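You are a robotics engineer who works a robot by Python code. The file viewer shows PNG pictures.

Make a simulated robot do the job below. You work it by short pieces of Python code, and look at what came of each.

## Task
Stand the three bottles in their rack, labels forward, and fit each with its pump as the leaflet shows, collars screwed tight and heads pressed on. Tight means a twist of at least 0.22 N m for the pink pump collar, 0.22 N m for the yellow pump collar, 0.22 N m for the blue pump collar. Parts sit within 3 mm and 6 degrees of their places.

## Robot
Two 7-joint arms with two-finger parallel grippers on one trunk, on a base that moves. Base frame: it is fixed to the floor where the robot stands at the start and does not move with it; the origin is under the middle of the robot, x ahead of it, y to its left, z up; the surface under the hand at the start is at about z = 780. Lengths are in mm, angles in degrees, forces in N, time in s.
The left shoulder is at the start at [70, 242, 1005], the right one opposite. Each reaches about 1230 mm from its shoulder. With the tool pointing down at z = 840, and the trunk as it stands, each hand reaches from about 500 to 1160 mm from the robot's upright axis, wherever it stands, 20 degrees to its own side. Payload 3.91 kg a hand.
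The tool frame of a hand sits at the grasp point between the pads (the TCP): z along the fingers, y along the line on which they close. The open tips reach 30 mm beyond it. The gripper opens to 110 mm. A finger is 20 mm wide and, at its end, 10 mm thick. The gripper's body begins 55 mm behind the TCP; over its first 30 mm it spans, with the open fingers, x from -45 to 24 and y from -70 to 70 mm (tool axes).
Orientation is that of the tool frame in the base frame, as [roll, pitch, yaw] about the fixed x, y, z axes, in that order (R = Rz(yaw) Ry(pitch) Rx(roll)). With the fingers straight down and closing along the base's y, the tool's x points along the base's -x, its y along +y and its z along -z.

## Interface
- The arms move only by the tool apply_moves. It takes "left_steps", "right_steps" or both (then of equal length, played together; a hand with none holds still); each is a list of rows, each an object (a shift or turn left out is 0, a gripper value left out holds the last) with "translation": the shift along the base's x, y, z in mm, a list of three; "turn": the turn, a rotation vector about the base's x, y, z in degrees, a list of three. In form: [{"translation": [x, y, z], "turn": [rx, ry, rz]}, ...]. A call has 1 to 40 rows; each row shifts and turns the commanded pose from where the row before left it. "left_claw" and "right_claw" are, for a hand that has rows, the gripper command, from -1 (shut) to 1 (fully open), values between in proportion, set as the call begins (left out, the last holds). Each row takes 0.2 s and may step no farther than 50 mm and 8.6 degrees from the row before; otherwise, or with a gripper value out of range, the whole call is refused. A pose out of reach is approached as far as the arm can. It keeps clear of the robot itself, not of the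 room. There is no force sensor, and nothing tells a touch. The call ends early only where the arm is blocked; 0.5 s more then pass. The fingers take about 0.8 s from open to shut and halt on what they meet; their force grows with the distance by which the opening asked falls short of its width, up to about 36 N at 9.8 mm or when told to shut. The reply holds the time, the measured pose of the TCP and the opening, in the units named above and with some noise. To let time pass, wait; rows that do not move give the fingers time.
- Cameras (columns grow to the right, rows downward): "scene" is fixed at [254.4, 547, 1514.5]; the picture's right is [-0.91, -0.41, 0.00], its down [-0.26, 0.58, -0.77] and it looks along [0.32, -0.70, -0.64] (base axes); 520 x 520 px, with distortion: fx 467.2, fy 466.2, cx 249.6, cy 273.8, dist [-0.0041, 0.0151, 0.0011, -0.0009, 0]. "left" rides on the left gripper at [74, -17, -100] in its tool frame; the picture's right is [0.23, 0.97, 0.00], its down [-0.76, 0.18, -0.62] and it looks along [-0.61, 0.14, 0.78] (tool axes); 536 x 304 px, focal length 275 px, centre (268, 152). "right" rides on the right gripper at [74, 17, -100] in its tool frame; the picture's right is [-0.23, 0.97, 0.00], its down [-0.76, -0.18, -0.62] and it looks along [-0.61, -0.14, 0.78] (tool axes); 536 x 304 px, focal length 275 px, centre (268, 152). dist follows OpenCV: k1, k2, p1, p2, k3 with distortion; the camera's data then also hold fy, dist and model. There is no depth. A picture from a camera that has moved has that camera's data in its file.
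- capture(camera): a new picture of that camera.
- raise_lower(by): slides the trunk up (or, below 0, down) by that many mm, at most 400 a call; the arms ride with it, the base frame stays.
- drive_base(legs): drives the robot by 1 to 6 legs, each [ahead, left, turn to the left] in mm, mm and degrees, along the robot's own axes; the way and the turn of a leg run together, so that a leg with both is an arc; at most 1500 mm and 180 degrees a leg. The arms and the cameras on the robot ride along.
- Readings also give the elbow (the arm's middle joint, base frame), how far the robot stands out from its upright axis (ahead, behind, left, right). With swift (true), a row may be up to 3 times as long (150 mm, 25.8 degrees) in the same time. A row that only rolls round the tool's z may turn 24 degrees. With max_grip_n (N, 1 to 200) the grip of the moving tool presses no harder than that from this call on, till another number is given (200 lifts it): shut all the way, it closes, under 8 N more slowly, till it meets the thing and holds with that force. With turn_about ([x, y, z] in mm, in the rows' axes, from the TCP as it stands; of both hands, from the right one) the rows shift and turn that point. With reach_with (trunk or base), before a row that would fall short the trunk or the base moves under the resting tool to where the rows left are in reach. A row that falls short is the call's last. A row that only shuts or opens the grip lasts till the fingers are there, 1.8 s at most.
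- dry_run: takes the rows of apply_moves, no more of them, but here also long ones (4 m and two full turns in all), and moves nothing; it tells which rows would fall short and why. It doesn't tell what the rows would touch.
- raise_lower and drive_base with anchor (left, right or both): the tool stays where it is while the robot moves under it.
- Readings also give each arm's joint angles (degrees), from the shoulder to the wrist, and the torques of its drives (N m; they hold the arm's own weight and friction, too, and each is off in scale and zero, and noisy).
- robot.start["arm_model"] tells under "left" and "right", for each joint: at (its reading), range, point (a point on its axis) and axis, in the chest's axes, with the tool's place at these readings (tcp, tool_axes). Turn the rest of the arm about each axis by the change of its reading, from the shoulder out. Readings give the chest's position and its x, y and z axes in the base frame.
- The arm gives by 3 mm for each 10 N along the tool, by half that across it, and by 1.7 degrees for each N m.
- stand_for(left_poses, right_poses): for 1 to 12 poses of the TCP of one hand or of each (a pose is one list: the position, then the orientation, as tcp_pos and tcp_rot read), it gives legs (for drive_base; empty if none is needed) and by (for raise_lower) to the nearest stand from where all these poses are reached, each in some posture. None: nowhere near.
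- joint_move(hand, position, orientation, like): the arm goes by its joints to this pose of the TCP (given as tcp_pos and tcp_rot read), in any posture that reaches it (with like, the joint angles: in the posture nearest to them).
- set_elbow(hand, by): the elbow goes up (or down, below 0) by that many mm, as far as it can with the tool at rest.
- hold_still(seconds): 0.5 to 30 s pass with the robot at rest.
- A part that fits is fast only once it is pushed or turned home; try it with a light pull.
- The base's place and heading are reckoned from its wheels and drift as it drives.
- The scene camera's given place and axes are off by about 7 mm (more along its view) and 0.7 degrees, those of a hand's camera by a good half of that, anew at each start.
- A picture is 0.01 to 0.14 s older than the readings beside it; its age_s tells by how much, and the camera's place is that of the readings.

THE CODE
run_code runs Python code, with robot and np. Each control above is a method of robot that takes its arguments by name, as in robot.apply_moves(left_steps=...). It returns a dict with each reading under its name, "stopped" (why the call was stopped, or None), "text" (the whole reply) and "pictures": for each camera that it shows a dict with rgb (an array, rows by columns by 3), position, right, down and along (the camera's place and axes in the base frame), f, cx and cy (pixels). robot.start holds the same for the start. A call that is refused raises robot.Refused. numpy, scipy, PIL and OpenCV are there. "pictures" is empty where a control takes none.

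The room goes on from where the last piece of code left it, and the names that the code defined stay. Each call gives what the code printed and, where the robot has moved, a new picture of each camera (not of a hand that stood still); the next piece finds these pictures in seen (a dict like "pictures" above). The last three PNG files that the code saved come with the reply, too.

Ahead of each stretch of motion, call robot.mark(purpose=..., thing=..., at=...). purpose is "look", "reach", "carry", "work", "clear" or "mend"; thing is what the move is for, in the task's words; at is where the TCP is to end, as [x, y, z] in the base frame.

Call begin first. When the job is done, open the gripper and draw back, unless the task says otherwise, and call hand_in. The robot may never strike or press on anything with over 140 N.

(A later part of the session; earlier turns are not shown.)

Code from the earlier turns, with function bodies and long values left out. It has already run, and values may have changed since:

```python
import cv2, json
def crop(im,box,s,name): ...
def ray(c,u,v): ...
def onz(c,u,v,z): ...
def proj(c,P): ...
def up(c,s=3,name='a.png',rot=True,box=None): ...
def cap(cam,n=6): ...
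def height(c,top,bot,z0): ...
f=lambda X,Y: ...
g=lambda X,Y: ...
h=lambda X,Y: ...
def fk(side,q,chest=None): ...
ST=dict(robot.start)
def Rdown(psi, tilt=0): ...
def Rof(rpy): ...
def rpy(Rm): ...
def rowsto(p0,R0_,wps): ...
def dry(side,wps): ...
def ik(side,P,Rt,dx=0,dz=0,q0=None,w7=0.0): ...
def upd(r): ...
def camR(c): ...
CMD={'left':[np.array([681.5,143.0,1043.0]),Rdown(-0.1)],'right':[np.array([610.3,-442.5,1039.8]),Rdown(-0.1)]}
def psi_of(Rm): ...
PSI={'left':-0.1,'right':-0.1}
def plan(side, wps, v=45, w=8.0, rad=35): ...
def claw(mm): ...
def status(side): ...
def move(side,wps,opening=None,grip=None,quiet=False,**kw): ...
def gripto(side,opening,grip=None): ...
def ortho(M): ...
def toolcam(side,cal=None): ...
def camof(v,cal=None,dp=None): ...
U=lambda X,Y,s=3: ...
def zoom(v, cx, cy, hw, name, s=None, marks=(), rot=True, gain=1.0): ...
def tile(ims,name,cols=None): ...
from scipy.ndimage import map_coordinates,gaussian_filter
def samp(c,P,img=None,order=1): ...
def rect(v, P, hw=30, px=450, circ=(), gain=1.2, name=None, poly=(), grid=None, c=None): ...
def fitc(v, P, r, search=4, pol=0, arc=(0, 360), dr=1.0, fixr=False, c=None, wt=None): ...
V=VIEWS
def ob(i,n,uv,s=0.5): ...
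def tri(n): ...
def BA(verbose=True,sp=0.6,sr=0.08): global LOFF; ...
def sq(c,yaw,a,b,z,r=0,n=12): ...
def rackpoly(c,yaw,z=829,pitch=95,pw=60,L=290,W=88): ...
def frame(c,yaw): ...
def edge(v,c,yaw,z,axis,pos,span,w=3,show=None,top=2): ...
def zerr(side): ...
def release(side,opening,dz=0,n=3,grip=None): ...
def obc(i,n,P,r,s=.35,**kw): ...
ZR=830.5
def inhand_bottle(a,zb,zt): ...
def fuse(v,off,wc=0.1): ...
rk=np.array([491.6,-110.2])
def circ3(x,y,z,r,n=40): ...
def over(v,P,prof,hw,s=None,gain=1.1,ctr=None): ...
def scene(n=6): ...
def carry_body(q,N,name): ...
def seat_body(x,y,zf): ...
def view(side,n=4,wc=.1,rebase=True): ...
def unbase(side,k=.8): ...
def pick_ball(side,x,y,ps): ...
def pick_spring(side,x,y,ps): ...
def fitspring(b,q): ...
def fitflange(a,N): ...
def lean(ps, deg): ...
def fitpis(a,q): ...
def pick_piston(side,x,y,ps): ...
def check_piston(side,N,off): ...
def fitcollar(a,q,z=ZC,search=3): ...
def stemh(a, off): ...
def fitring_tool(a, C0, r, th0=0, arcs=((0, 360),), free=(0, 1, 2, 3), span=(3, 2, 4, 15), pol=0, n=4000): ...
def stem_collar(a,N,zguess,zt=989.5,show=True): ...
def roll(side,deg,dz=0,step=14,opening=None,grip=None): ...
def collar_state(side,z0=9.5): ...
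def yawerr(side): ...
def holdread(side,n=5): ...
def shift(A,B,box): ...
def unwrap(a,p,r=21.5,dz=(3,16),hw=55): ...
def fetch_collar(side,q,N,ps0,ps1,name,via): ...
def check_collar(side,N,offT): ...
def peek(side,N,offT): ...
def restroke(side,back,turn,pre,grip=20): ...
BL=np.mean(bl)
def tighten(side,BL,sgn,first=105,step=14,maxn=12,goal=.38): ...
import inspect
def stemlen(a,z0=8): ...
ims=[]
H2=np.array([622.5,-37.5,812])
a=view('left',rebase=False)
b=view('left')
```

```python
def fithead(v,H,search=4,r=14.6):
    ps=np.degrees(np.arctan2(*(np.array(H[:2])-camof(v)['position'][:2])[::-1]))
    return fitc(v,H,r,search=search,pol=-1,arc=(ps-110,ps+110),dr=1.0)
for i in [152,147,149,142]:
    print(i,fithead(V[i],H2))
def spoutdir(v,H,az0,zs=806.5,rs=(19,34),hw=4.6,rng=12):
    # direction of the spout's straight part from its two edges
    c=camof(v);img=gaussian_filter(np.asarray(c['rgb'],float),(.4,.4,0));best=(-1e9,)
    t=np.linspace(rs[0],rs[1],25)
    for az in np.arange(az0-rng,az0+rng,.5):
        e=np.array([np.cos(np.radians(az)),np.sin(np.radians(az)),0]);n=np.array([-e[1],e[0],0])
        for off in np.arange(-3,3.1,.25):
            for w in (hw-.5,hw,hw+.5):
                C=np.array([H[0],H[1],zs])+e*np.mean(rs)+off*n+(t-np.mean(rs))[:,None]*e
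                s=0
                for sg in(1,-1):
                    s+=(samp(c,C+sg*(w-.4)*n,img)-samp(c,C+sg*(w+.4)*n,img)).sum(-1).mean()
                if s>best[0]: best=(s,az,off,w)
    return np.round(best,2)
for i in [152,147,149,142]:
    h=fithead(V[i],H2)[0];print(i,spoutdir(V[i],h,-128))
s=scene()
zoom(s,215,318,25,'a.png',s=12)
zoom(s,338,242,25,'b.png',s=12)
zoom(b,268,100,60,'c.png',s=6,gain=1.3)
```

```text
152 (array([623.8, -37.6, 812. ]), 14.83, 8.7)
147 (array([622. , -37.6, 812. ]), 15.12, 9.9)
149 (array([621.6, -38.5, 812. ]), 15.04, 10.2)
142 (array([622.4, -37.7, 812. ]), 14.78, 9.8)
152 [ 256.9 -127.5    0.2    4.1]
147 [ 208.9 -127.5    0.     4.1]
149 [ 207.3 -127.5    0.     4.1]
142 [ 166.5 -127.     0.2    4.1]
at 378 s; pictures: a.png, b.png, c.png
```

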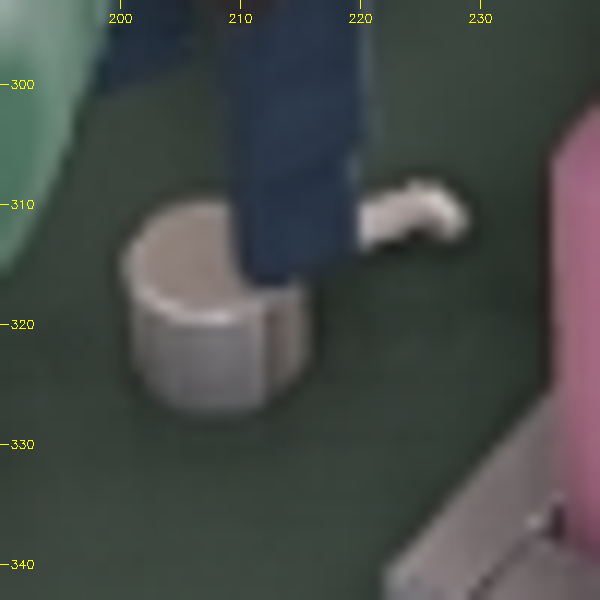

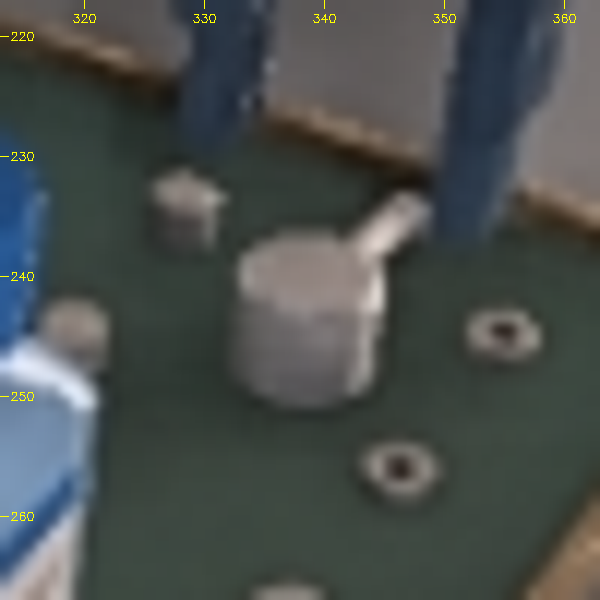

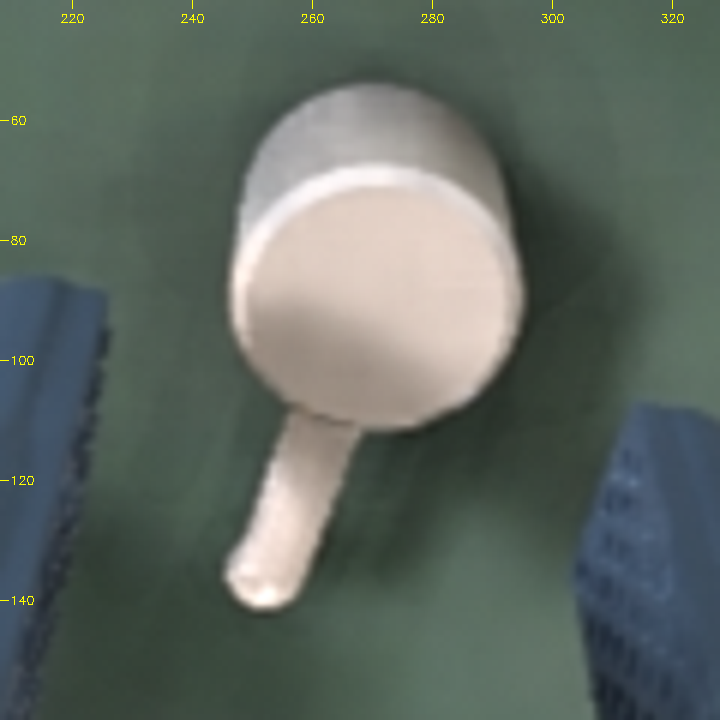

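```python
for i in [152,147,149,142]:
    v=V[i];ps=np.degrees(np.arctan2(*(H2[:2]-camof(v)['position'][:2])[::-1]))
    print(i,fitc(v,(623,-37.6,787.6),15,search=3,pol=-1,arc=(ps+180-60,ps+180+60),fixr=True),[fitc(v,(623,-37.6,z),15,search=3,pol=-1,arc=(ps-100,ps+100),fixr=True)[0] for z in (810,812)])
robot.mark(purpose='reach',thing='pump head for the yellow bottle',at=[623.2,-37.7,821.5])
move('left',[(np.array([623.2,-37.7,838]),-127.5,14),(np.array([623.2,-37.7,821.5]),-127.5,10)])
b=view('left')
tile([rect(b,H2,40,500,gain=1.4,circ=[(*b['cmd'][0][:2],15)])],'a.png')
print(fithead(b,H2))
```

```text
152 (array([622.9, -39.3, 787.6]), 15.0, 7.3) [array([623.6, -38.7, 810. ]), array([623.9, -37.5, 812. ])]
147 (array([623. , -36.3, 787.6]), 15.0, 3.6) [array([623. , -36.2, 810. ]), array([622.1, -37.4, 812. ])]
149 (array([622.6, -37.3, 787.6]), 15.0, 3.5) [array([622.3, -37.3, 810. ]), array([621.5, -38.4, 812. ])]
142 (array([625. , -36.6, 787.6]), 15.0, 3.5) [array([623.3, -36.7, 810. ]), array([622.2, -37.8, 812. ])]
left t 379.9 cmd [623.2 -37.7 821.5] -127.5 err [ 1.2  2.2 -1.1] [0.12, 0.16, 0.0] open 46.2 q [91.0, 25.2, -90.4, 99.4, 90.6, -89.7, -53.1] tq [55.84, 1.48, 11.49, -0.43, 0.17, 0.16, -0.4]
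view 154 left at [624.1 -36.1 820.9] fused-cmd [ 0.9  1.6 -0.6] [0.12, 0.16, 0.03] cum [-0.5  0.8  0.3]
(array([624.3, -37. , 812. ]), 14.57, 5.8)
at 380 s; pictures: scene, left, a.png
```

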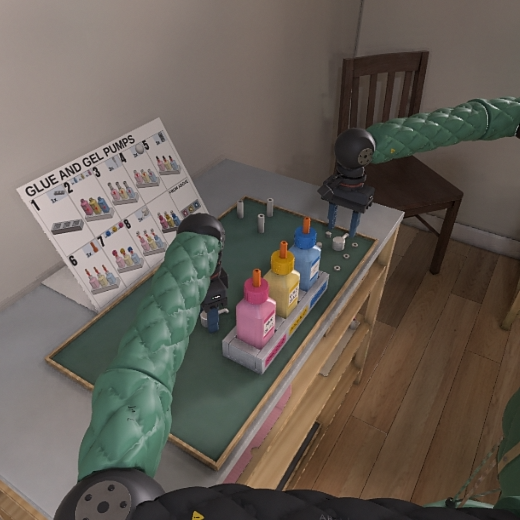

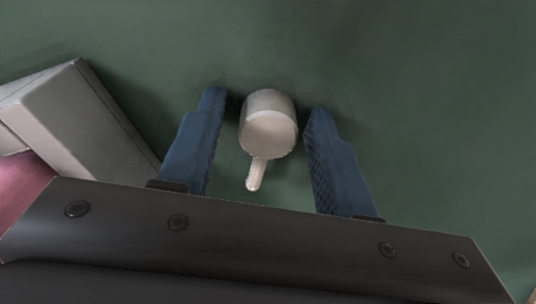

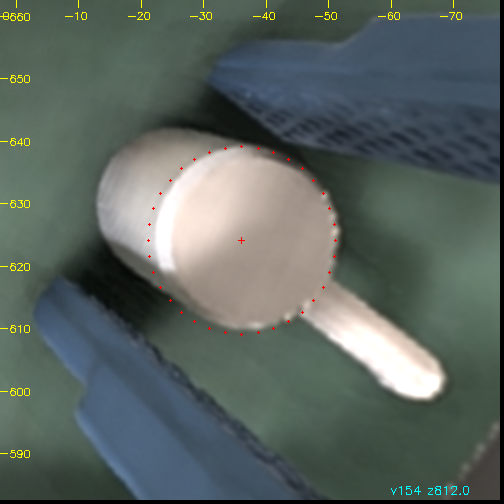

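```python
P=CMD['left'][0].copy()
move('left',[(P+[-.7,-1.2,0],-127.5,10)],opening=0,grip=34)
if ST['left_opening']>32: gripto('left',0)
a=view('left',rebase=False)
print(ST['left_opening'])
def headtool(a,z0=10):
    p,sv,m=fitring_tool(a,[0,0,z0],15,0,arcs=((90,270),),free=(0,1),span=(3,2,0,0),n=1500)
    return p,sv,m
p,sv,m=headtool(a,a['cmd'][0][2]-810.5);print(p,sv)
zoom(a,268,135,65,'a.png',s=6,marks=[m],gain=1.3)
```

```text
left t 380.7 cmd [623.4 -37.3 820.9] -127.5 err [-0.8  0.2 -1.1] [-0.08, 0.06, 0.1] open 29.1 q [90.9, 25.3, -90.3, 99.7, 90.5, -89.5, -52.9] tq [56.84, 2.04, 11.75, -0.67, 0.35, 0.1, -0.4]
view 155 left at [623.4 -37.1 820.3] fused-cmd [-0.   0.2 -0.6] [-0.09, 0.02, 0.07] cum [-0.5  1.  -0.3]
29.1
[-0.3  0.2  9.8  0. ] 5.68
at 381 s; pictures: scene, left, a.png
```

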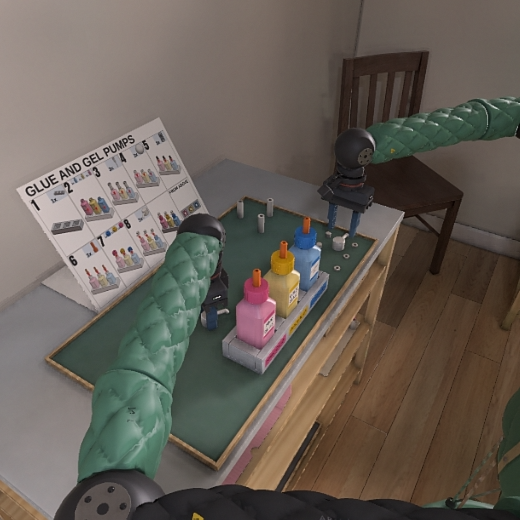

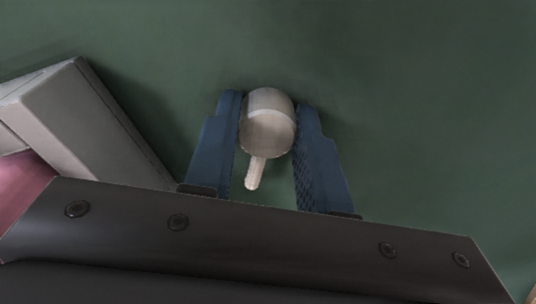

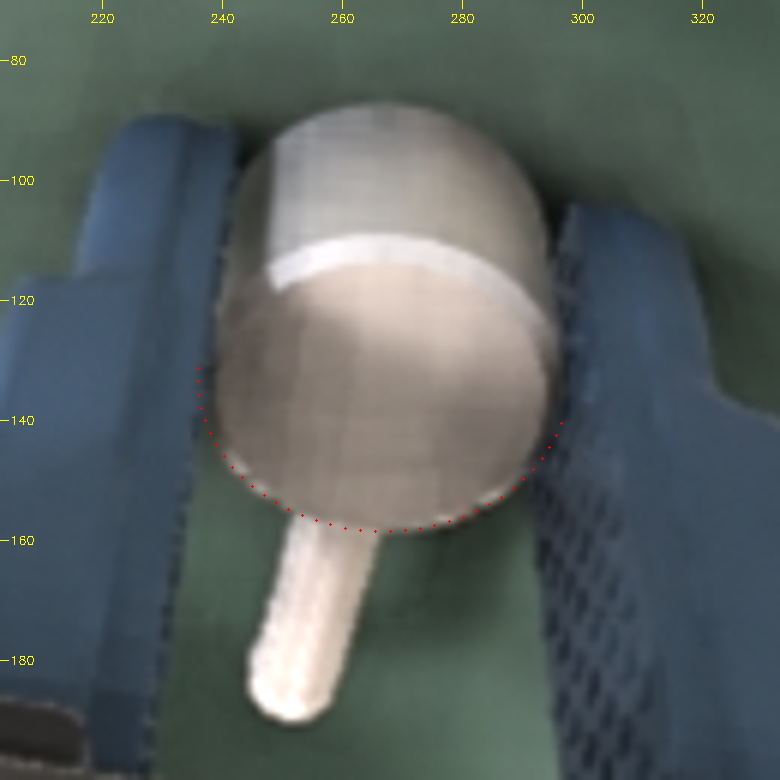

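```python
def headfit(a,zb):
    # head in the tool frame: base ring (near arc) and top ring (far arc)
    pb,s1,m1=fitring_tool(a,[0,0,zb],14.6,0,arcs=((-65,50),),free=(0,1),span=(3,2,0,0),n=1200)
    pt,s2,m2=fitring_tool(a,[0,0,zb-23],14.6,0,arcs=((100,250),),free=(0,1),span=(3,2,0,0),n=1200)
    print('base',pb[:3].round(2),s1,'top',pt[:3].round(2),s2)
    return pb[:3],pt[:3],[m1,m2]
zb=a['cmd'][0][2]-787.6
pb,pt,mm=headfit(a,zb)
robot.mark(purpose='carry',thing='pump head for the yellow bottle',at=[491.5,-109.8,1015])
unbase('left')
move('left',[(np.array([623.4,-37.3,990]),-150,40),(np.array([560,-75,1082]),-172,40),(np.array([491.8,-109.7,1074]),-187,30)])
b=view('left')
pb2,pt2,mm2=headfit(b,zb)
tip=fitc(b,(491.5,-109.7,989),2.75,pol=1,search=3,fixr=True);print('tip',tip)
ps=-187
col=fitc(b,(492,-109.7,956),21.1,pol=0,search=3,fixr=True,arc=(ps+180-100,ps+180+100));print('collar',col)
tile([rect(b,(491.5,-109.7,989),35,500,gain=1.6,circ=[(*tip[0][:2],2.75),(*col[0][:2],21.1,956)]),zoom(b,268,115,70,None,s=4,marks=mm2,gain=1.5)],'a.png')
```

```text
base [-0.9  0.1 32.8] 6.12 top [-0.8  0.1  9.8] 6.03
left t 383.5 cmd [ 491.8 -109.7 1074. ] -187 err [ 0.9  2.7 -0.8] [-0.46, 0.36, 0.1] open 29.1 q [106.3, 19.4, -79.4, 104.9, 109.1, -100.4, -97.9] tq [53.43, 1.16, 10.33, -4.08, 0.27, 0.06, -0.39]
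view 156 left at [ 492.8 -107.2 1074. ] fused-cmd [ 1.   2.5 -0. ] [-0.28, 0.24, 0.07] cum [0.9 2.6 0. ]
base [-0.8  0.1 32.8] 5.78 top [-0.6 -0.8  9.8] 5.83
tip (array([ 489.3, -108.4,  989. ]), 2.75, 8.5)
collar (array([ 489.7, -108.7,  956. ]), 21.1, 4.0)
at 383 s; pictures: scene, left, a.png
```

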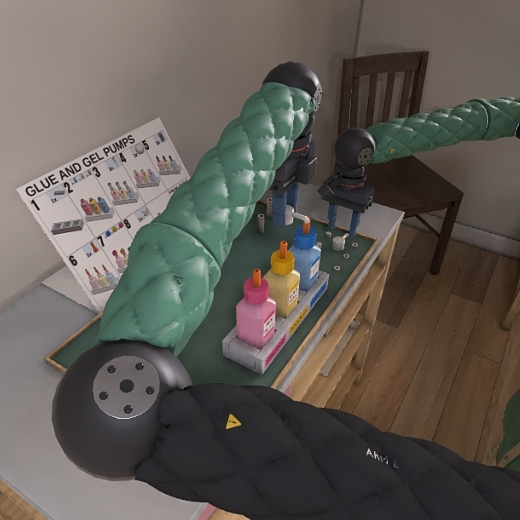

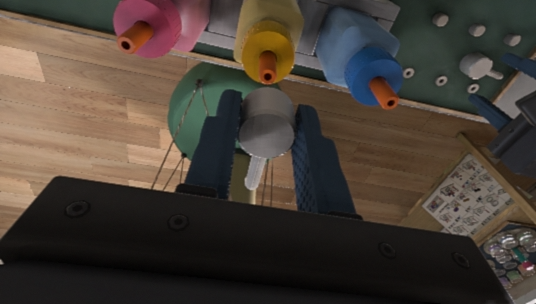

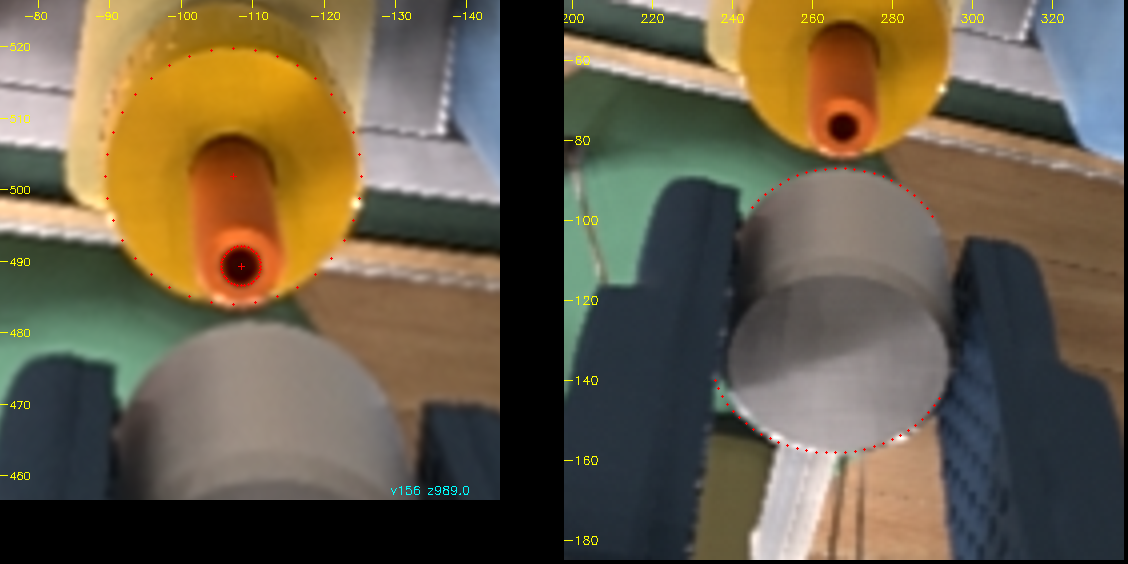

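```python
ims=[]
for nm,Nn in [('pink',(504,-15)),('yellow',(492,-109.7)),('blue',(480,-203.8))]:
    t=fitc(b,(Nn[0]-1,Nn[1],989),2.75,pol=1,search=4,fixr=True);c_=fitc(b,(Nn[0]-1,Nn[1],956),21.1,pol=0,search=4,fixr=True)
    print(nm,t,c_)
ims=[rect(b,(492,-109.7,830.5),170,800,gain=1.7,poly=[rackpoly(rk,-7,ZR)])]
tile(ims,'a.png')
s=scene();zoom(s,280,290,75,'b.png',s=6)
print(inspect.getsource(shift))
```

```text
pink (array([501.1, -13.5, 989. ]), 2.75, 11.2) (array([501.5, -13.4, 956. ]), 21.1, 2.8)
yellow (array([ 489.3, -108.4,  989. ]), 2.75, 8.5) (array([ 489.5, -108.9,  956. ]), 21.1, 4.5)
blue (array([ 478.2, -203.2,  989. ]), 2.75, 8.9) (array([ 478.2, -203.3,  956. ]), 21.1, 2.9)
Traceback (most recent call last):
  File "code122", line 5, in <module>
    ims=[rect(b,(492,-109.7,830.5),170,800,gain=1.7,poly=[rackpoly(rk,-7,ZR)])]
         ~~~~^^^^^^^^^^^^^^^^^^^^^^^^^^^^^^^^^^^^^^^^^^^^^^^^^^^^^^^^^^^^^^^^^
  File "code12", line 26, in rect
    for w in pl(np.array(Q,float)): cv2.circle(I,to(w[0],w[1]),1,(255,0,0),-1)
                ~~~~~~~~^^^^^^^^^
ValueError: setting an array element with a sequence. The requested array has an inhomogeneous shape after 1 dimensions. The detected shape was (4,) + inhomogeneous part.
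at 383 s; pictures: none, as the robot has not moved
```

```python
ims=[rect(b,(492,-109.7,830.5),170,900,gain=1.7,poly=rackpoly(rk,-7,ZR))]
tile(ims,'a.png')
s=scene();zoom(s,280,290,75,'b.png',s=6)
```

```text
at 383 s; pictures: a.png, b.png
```

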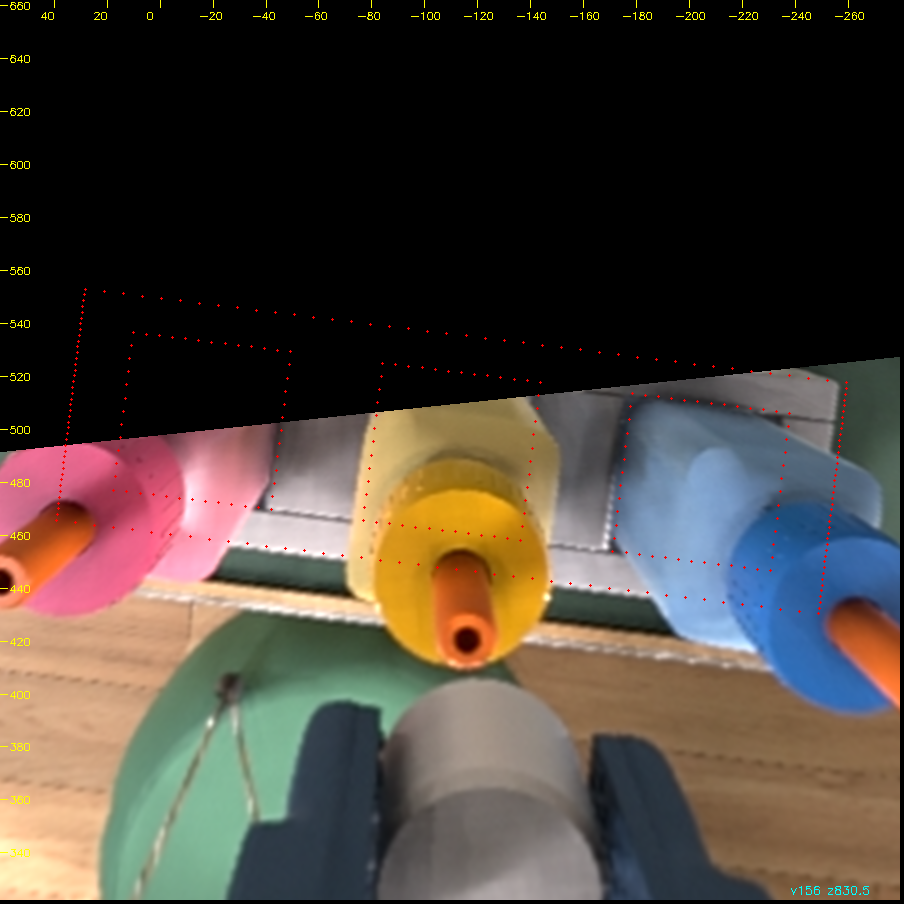

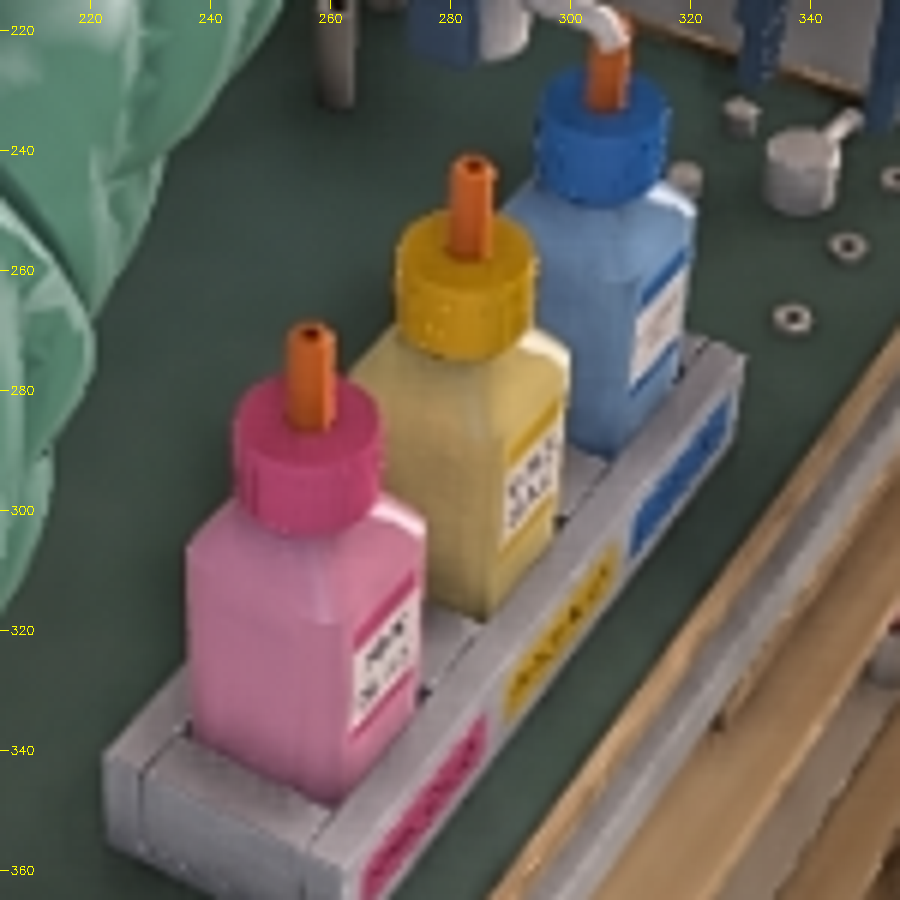

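```python
move('left',[(np.array([490.7,-108.8,1027.5]),-187,14)])
def headpeek(side,N,pb,gain=1.6):
    b=view(side);ps=PSI[side];Hb=b['cmd'][0]+b['cmd'][1]@pb
    col=fitc(b,(N[0],N[1],956),21.1,pol=0,search=3,fixr=True,arc=(ps+180-100,ps+180+100))
    hole=fitc(b,(*col[0][:2],956),6.9,pol=1,search=1.5,fixr=True,arc=(ps+180-80,ps+180+80))
    print('head base',Hb,'collar',col,'hole',hole,'d',(col[0]-Hb)[:2].round(2))
    cc=camof(b)
    tile([rect(b,(*col[0][:2],956),32,500,gain=gain,circ=[(*col[0][:2],21.1),(*hole[0][:2],6.9)]),
          zoom(b,268 if side=='left' else 257,85,50,None,s=5,marks=[proj(cc,circ3(Hb[0],Hb[1],z,r)) for z,r in((Hb[2],14.6),(968,6.3))],gain=gain)],'a.png')
    return b,col[0],Hb
b,col,Hb=headpeek('left',(490.5,-109),pb)
print(spoutdir(b,Hb,173,zs=Hb[2]+19.5,hw=4.2))
```

```text
left t 384.9 cmd [ 490.7 -108.8 1027.5] -187 err [-1.3 -0.8  0.1] [0.01, 0.1, 0.3] open 29.1 q [104.1, 19.5, -81.6, 107.3, 106.4, -98.1, -96.7] tq [51.6, 2.72, 10.81, -3.53, 0.37, 0.06, -0.46]
view 158 left at [ 489.7 -110.3 1027.4] fused-cmd [-1.  -1.5 -0.1] [0.04, 0.08, 0.18] cum [-0.1  1.1 -0.1]
head base [ 488.8 -110.3  994.6] collar (array([ 490.1, -109.1,  956. ]), 21.1, 3.9) hole (array([ 490.5, -109.2,  956. ]), 6.9, 5.8) d [1.3 1.2]
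[267.7 173.5  -0.2   4.2]
at 385 s; pictures: scene, left, a.png
```

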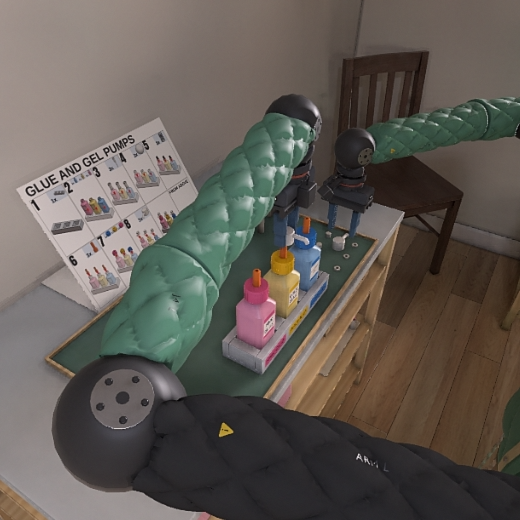

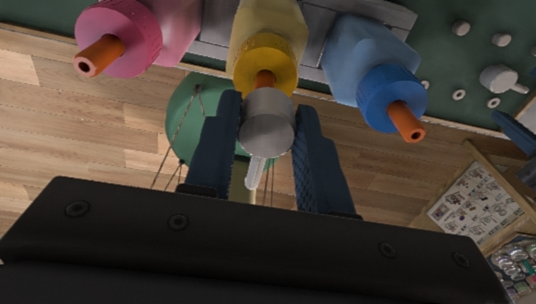

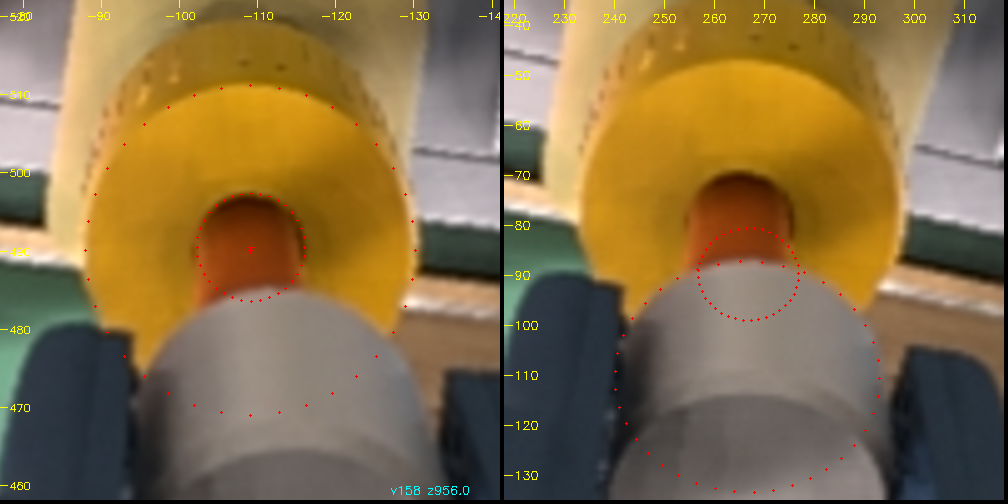

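```python
P=CMD['left'][0].copy()
robot.mark(purpose='work',thing='pump head on the yellow bottle',at=[P[0]+.9,P[1]+1.3,1000])
move('left',[(np.array([P[0]+.9,P[1]+1.3,1025]),-187,3),(np.array([P[0]+.9,P[1]+1.3,1014]),-187,4)])
def hstate(side,pb,N,gain=1.6,name='a.png'):
    b=view(side,rebase=False);ps=PSI[side]
    p1,p2,mm=headfit(b,pb[2]);Hb=b['cmd'][0]+b['cmd'][1]@p1
    col=fitc(b,(N[0],N[1],956),21.1,pol=0,search=3,fixr=True,arc=(ps+180-80,ps+180+80))
    print('zerr',round(zerr(side),1),'head base',Hb,'collar',col)
    return zoom(b,268 if side=='left' else 257,115,75,name,s=5,marks=mm,gain=gain)
im=hstate('left',pb,(490.3,-109))
```

```text
left t 386.3 cmd [ 490.6 -109.  1014. ] -187 err [ 0.6 -0.7 -0.4] [0.02, 0.2, 0.3] open 29.1 q [103.2, 19.7, -82.1, 107.7, 105.4, -97.6, -96.8] tq [51.67, 2.44, 10.76, -3.76, 0.32, 0.09, -0.46]
view 159 left at [ 491.  -109.5 1014.3] fused-cmd [ 0.4 -0.4  0.3] [0.04, 0.16, 0.16] cum [0.3 0.6 0.2]
base [-0.7  0.2 32.8] 6.7 top [-0.7 -0.8  9.8] 5.16
zerr -0.4 head base [ 490.2 -109.5  981.6] collar (array([ 489.4, -108.6,  956. ]), 21.1, 2.7)
at 386 s; pictures: scene, left, a.png
```

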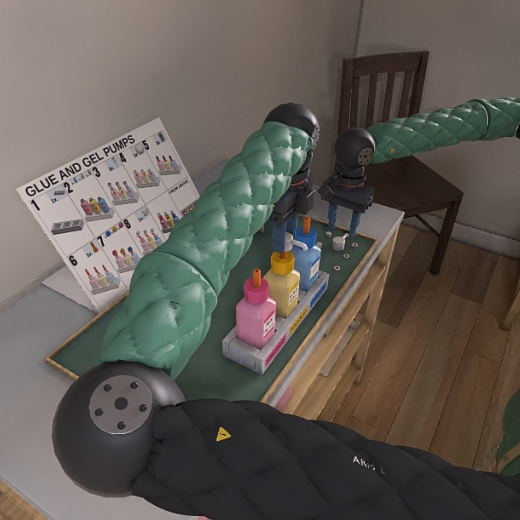

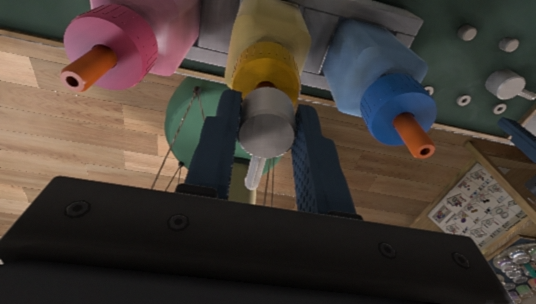

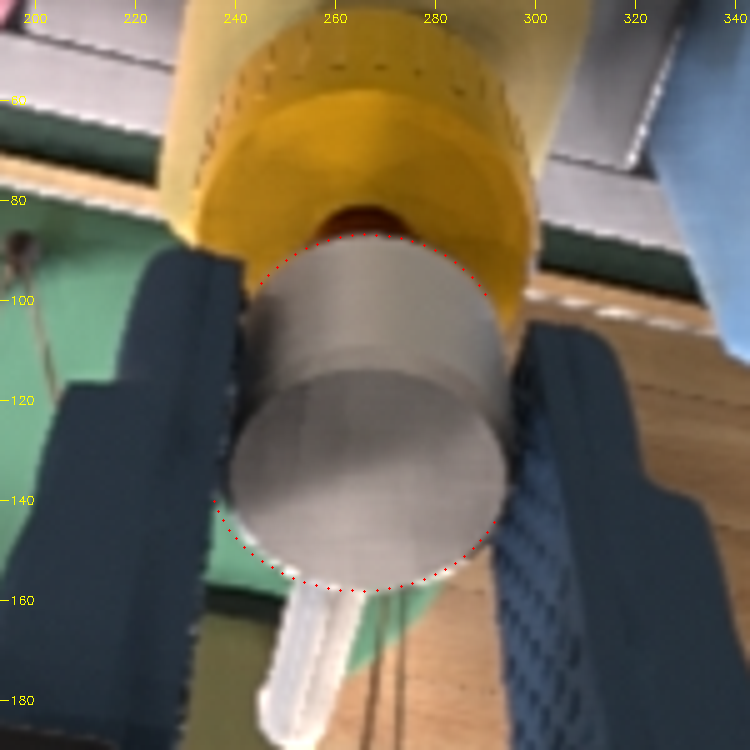

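```python
def press(side,step,n,zlim,zmin):
    for k in range(n):
        P=CMD[side][0].copy();z=max(P[2]-step,zmin)
        r=upd(robot.apply_moves(**{side+'_steps':[{'translation':[0,0,float(z-P[2])],'turn':[0,0,0]}]}))
        CMD[side][0]=np.array([P[0],P[1],z])
        print('t',ST['t'],'cmd z',round(z,1),'pos',ST[side+'_tcp_pos'],'zerr',round(zerr(side),1),'tq',ST[side+'_joint torques'],r['stopped'])
        if r['stopped'] or zerr(side)>zlim or z<=zmin: break
press('left',4,7,5.5,986)
im=hstate('left',pb,(490.3,-109))
s=scene();zoom(s,285,250,35,'b.png',s=10)
```

```text
t 386.9 cmd z 1010.0 pos [490.4, -108.5, 1012.3] zerr 2.3 tq [46.37, 0.6, 7.79, -2.9, 0.51, 0.28, -0.43] None
t 387.3 cmd z 1006.0 pos [490.4, -108.6, 1012.1] zerr 6.1 tq [41.86, 0.44, 5.45, -1.77, 0.65, 0.42, -0.43] None
view 160 left at [ 490.3 -108.9 1012. ] fused-cmd [-0.3  0.1  6. ] [0.06, -0.09, 0.11] cum [-0.4  1.2  5.8]
base [-0.7  0.1 32.8] 6.7 top [-0.8  0.   9.8] 5.15
zerr 6.1 head base [ 489.7 -108.9  979.2] collar (array([ 488.9, -108.9,  956. ]), 21.1, 2.7)
at 387 s; pictures: scene, a.png, b.png
```

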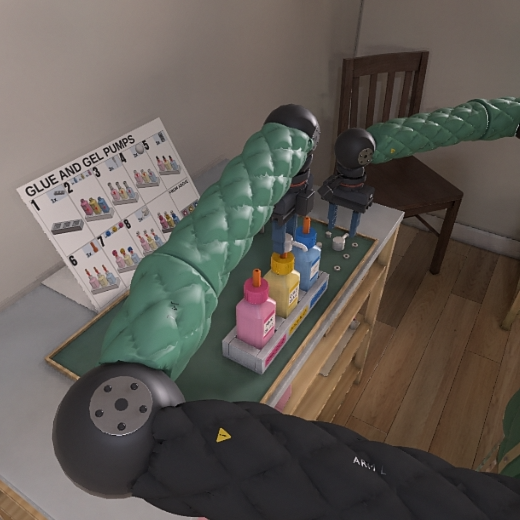

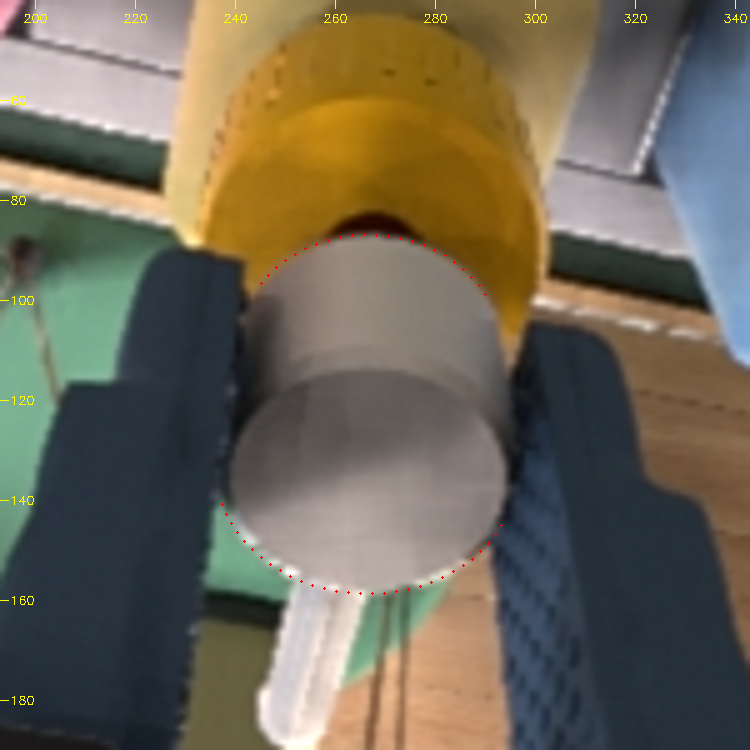

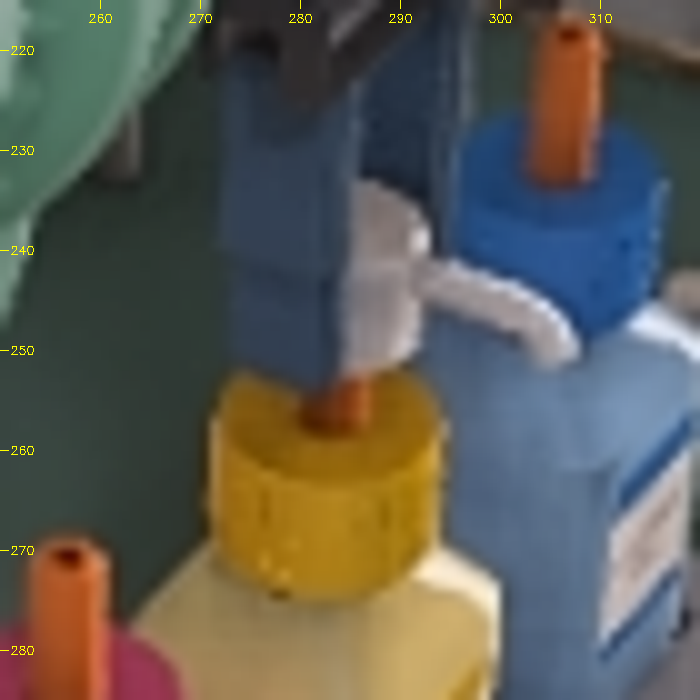

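```python
press('left',3.5,1,12,986)
im=hstate('left',pb,(490.3,-109))
s=scene();zoom(s,285,250,35,'b.png',s=10)
```

```text
t 387.9 cmd z 1002.5 pos [490.3, -108.7, 1012.0] zerr 9.5 tq [36.91, -0.03, 2.29, -1.54, 0.63, 0.33, -0.47] None
view 162 left at [ 490.2 -109.  1011.5] fused-cmd [-0.3  0.   9. ] [-0.01, -0.1, 0.1] cum [-0.5  1.1  8.9]
base [-0.7  0.1 32.8] 6.8 top [-0.7 -0.9  9.8] 5.15
zerr 9.5 head base [ 489.6 -109.1  978.8] collar (array([ 489.1, -108.9,  956. ]), 21.1, 2.7)
at 389 s; pictures: scene, a.png, b.png
```

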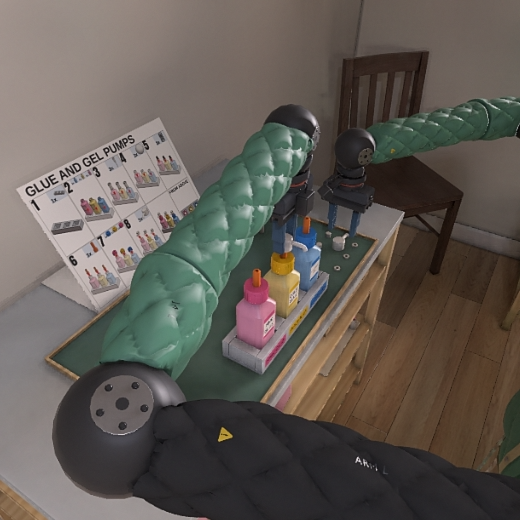

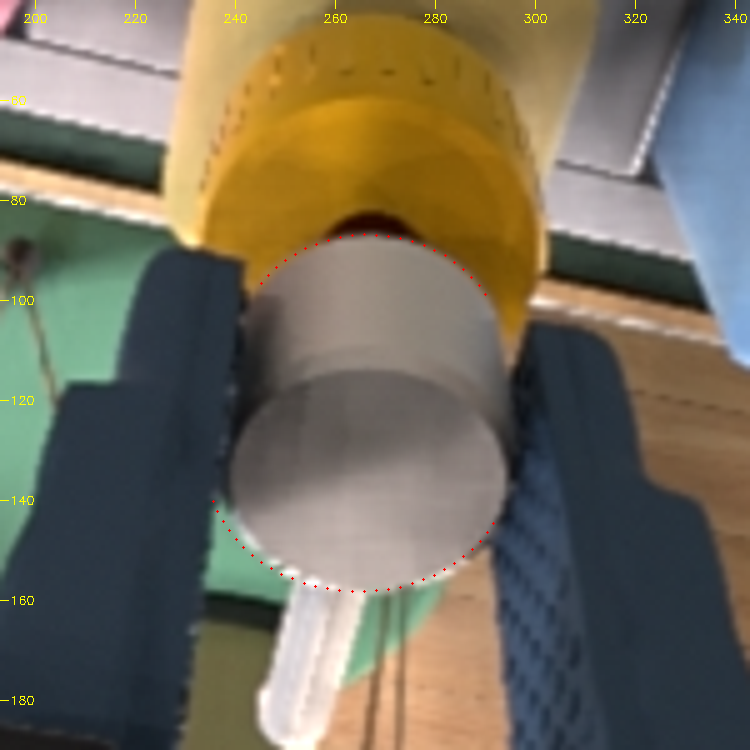

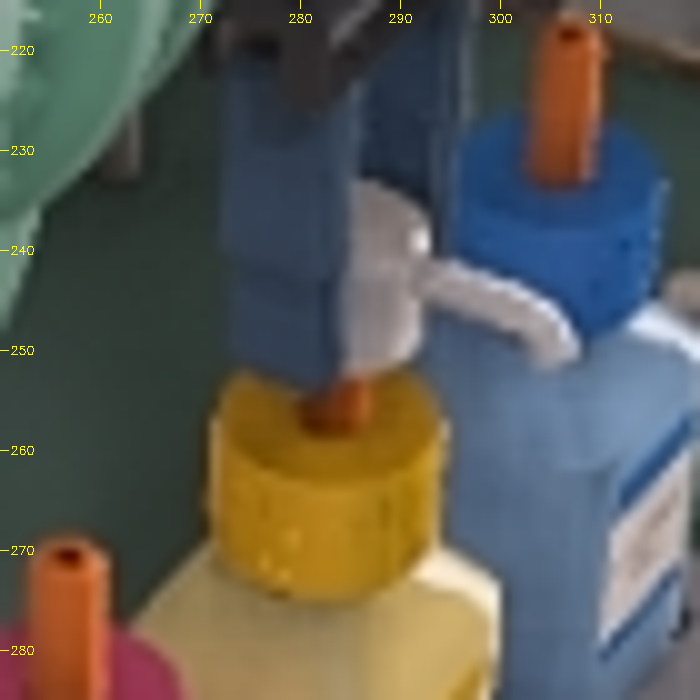

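```python
cs=camof(s)
A_=onz(cs,97,310,785);B_=onz(cs,215,222,785);print(A_,B_)
M_=(np.array(A_)+np.array(B_))/2+[15,0,40]
res=[]
for i,v in (V.items() if isinstance(V,dict) else enumerate(V)):
    try:
        c=camof(v);uv=proj(c,M_)[0];d=(M_-c['position'])@c['along'];h,w=v['rgb'].shape[:2]
        if d>0 and 0<uv[0]<w and 0<uv[1]<h: res.append((round(c['f']/d,2),i,v.get('side'),uv.round(0).tolist()))
    except Exception as e: pass
res.sort(reverse=True);print(res[:25])
```

```text
[860.6  31.6 785. ] [ 791.  -376.8  785. ]
[(np.float64(1.56), 64, 'left', [3.0, 216.0]), (np.float64(1.5), 73, 'left', [12.0, 136.0]), (np.float64(1.49), 90, 'left', [13.0, 136.0]), (np.float64(1.48), 61, 'left', [428.0, 272.0]), (np.float64(1.37), 63, 'left', [35.0, 184.0]), (np.float64(1.33), 97, 'right', [417.0, 295.0]), (np.float64(1.31), 60, 'left', [407.0, 235.0]), (np.float64(1.23), 24, 'left', [140.0, 169.0]), (np.float64(1.13), 96, 'right', [393.0, 241.0]), (np.float64(1.13), 88, 'right', [393.0, 241.0]), (np.float64(1.03), 23, 'left', [163.0, 133.0]), (np.float64(0.97), 33, 'right', [519.0, 149.0]), (np.float64(0.92), 32, 'right', [505.0, 138.0]), (np.float64(0.87), 0, 'right', [510.0, 59.0]), (np.float64(0.84), 26, 'left', [534.0, 218.0]), (np.float64(0.84), 22, 'left', [163.0, 116.0]), (np.float64(0.82), 30, 'right', [486.0, 138.0]), (np.float64(0.82), 25, 'left', [529.0, 212.0]), (np.float64(0.82), 21, 'right', [485.0, 138.0]), (np.float64(0.74), 58, 'left', [502.0, 185.0]), (np.float64(0.73), 59, 'left', [495.0, 143.0]), (np.float64(0.71), 15, 'right', [371.0, 302.0]), (np.float64(0.71), 14, 'right', [371.0, 301.0]), (np.float64(0.71), 13, 'right', [371.0, 299.0]), (np.float64(0.7), 2, 'right', [483.0, 147.0])]
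at 389 s; pictures: none, as the robot has not moved
```

```python
ims=[]
for i in [61,60,24,96,23,97]:
    I=np.clip(np.asarray(V[i]['rgb'],float)*1.3,0,255).astype(np.uint8).copy();cv2.putText(I,str(i),(5,15),0,.5,(255,255,0),1);ims.append(I)
tile(ims,'a.png',3)
```

```text
at 389 s; pictures: a.png
```

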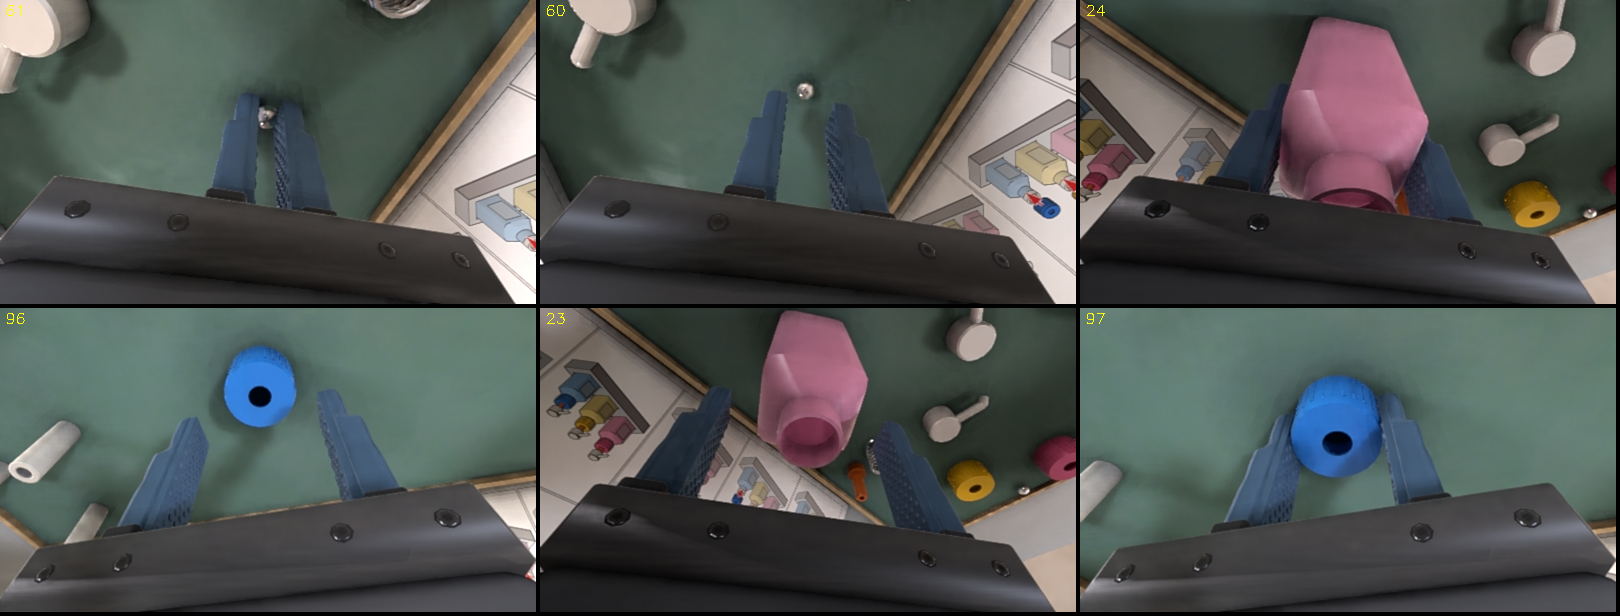

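```python
TL=onz(cs,17,187,785)
# leaflet plane: bottom edge A-B, leaning back; find the lean from the top-left corner seen by the scene camera
e1=(np.array(B_)-np.array(A_));W_=np.linalg.norm(e1);e1/=W_
o,d=ray(cs,17,187);k=((np.array(A_)-o)@e1)/(d@e1);TLp=o+k*d;e2=TLp-np.array(A_);Hh=np.linalg.norm(e2);e2/=Hh;print(W_,Hh,TLp,e2)
def leaf(v,u0,u1,w0,w1,s=4,gain=1.4):
    c=camof(v);u=np.arange(u0,u1,1/s);w=np.arange(w1,w0,-1/s)
    X=np.array(A_)+u[None,:,None]*e1+w[:,None,None]*e2
    return np.clip(samp(c,X,order=3)*gain,0,255).astype(np.uint8)
tile([leaf(V[23],200,420,0,140,4),leaf(V[22],200,420,0,140,4),leaf(V[24],200,420,0,140,4),leaf(V[0],200,420,0,140,4)],'a.png',2)
```

```text
414.25877155228545 295.5838744412335 [1010.9    5.9 1038.3] [ 0.5 -0.1  0.9]
at 389 s; pictures: a.png
```

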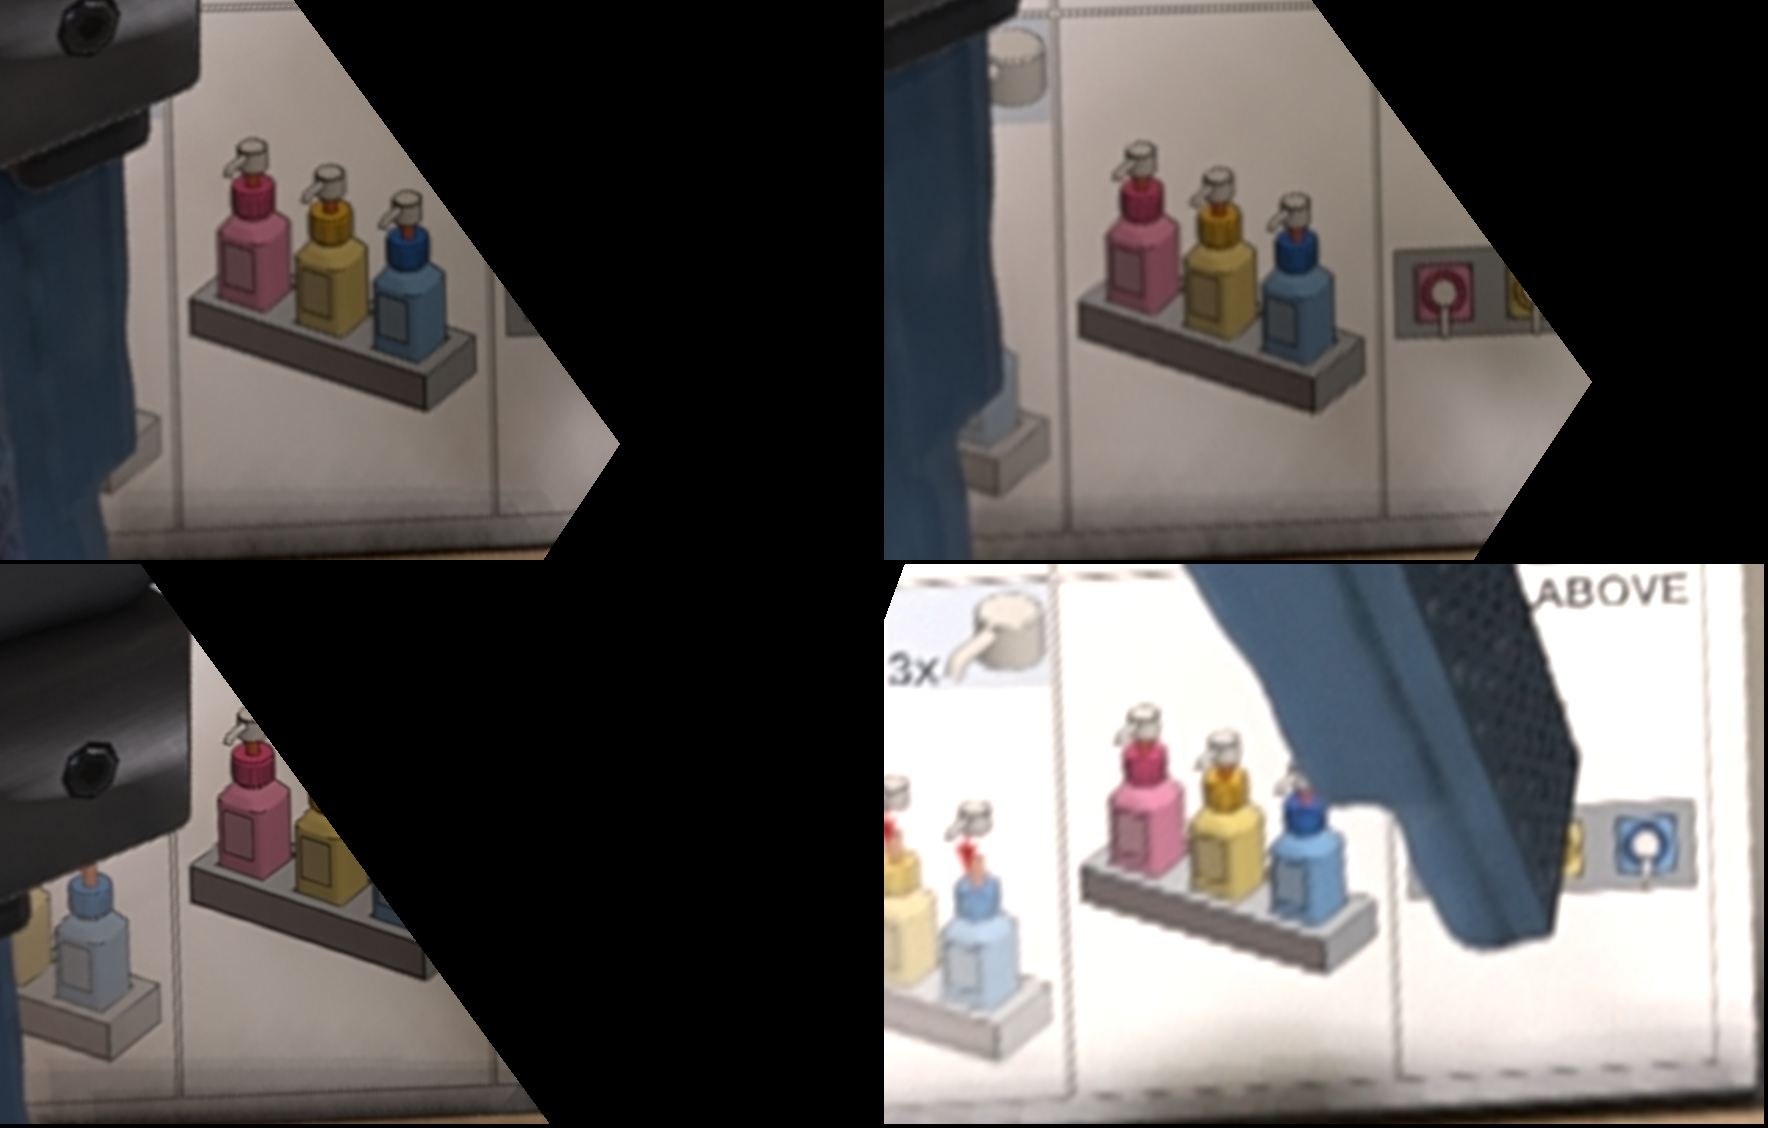

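```python
ims=[]
for i in (23,24):
    I=leaf(V[i],245,305,45,110,14,1.7).copy()
    for y in range(0,I.shape[0],50): cv2.line(I,(0,y),(10,y),(255,255,0),1);cv2.putText(I,str(y),(12,y+4),0,.4,(255,255,0),1)
    ims.append(I)
tile(ims,'a.png',2)
```

```text
at 389 s; pictures: a.png
```

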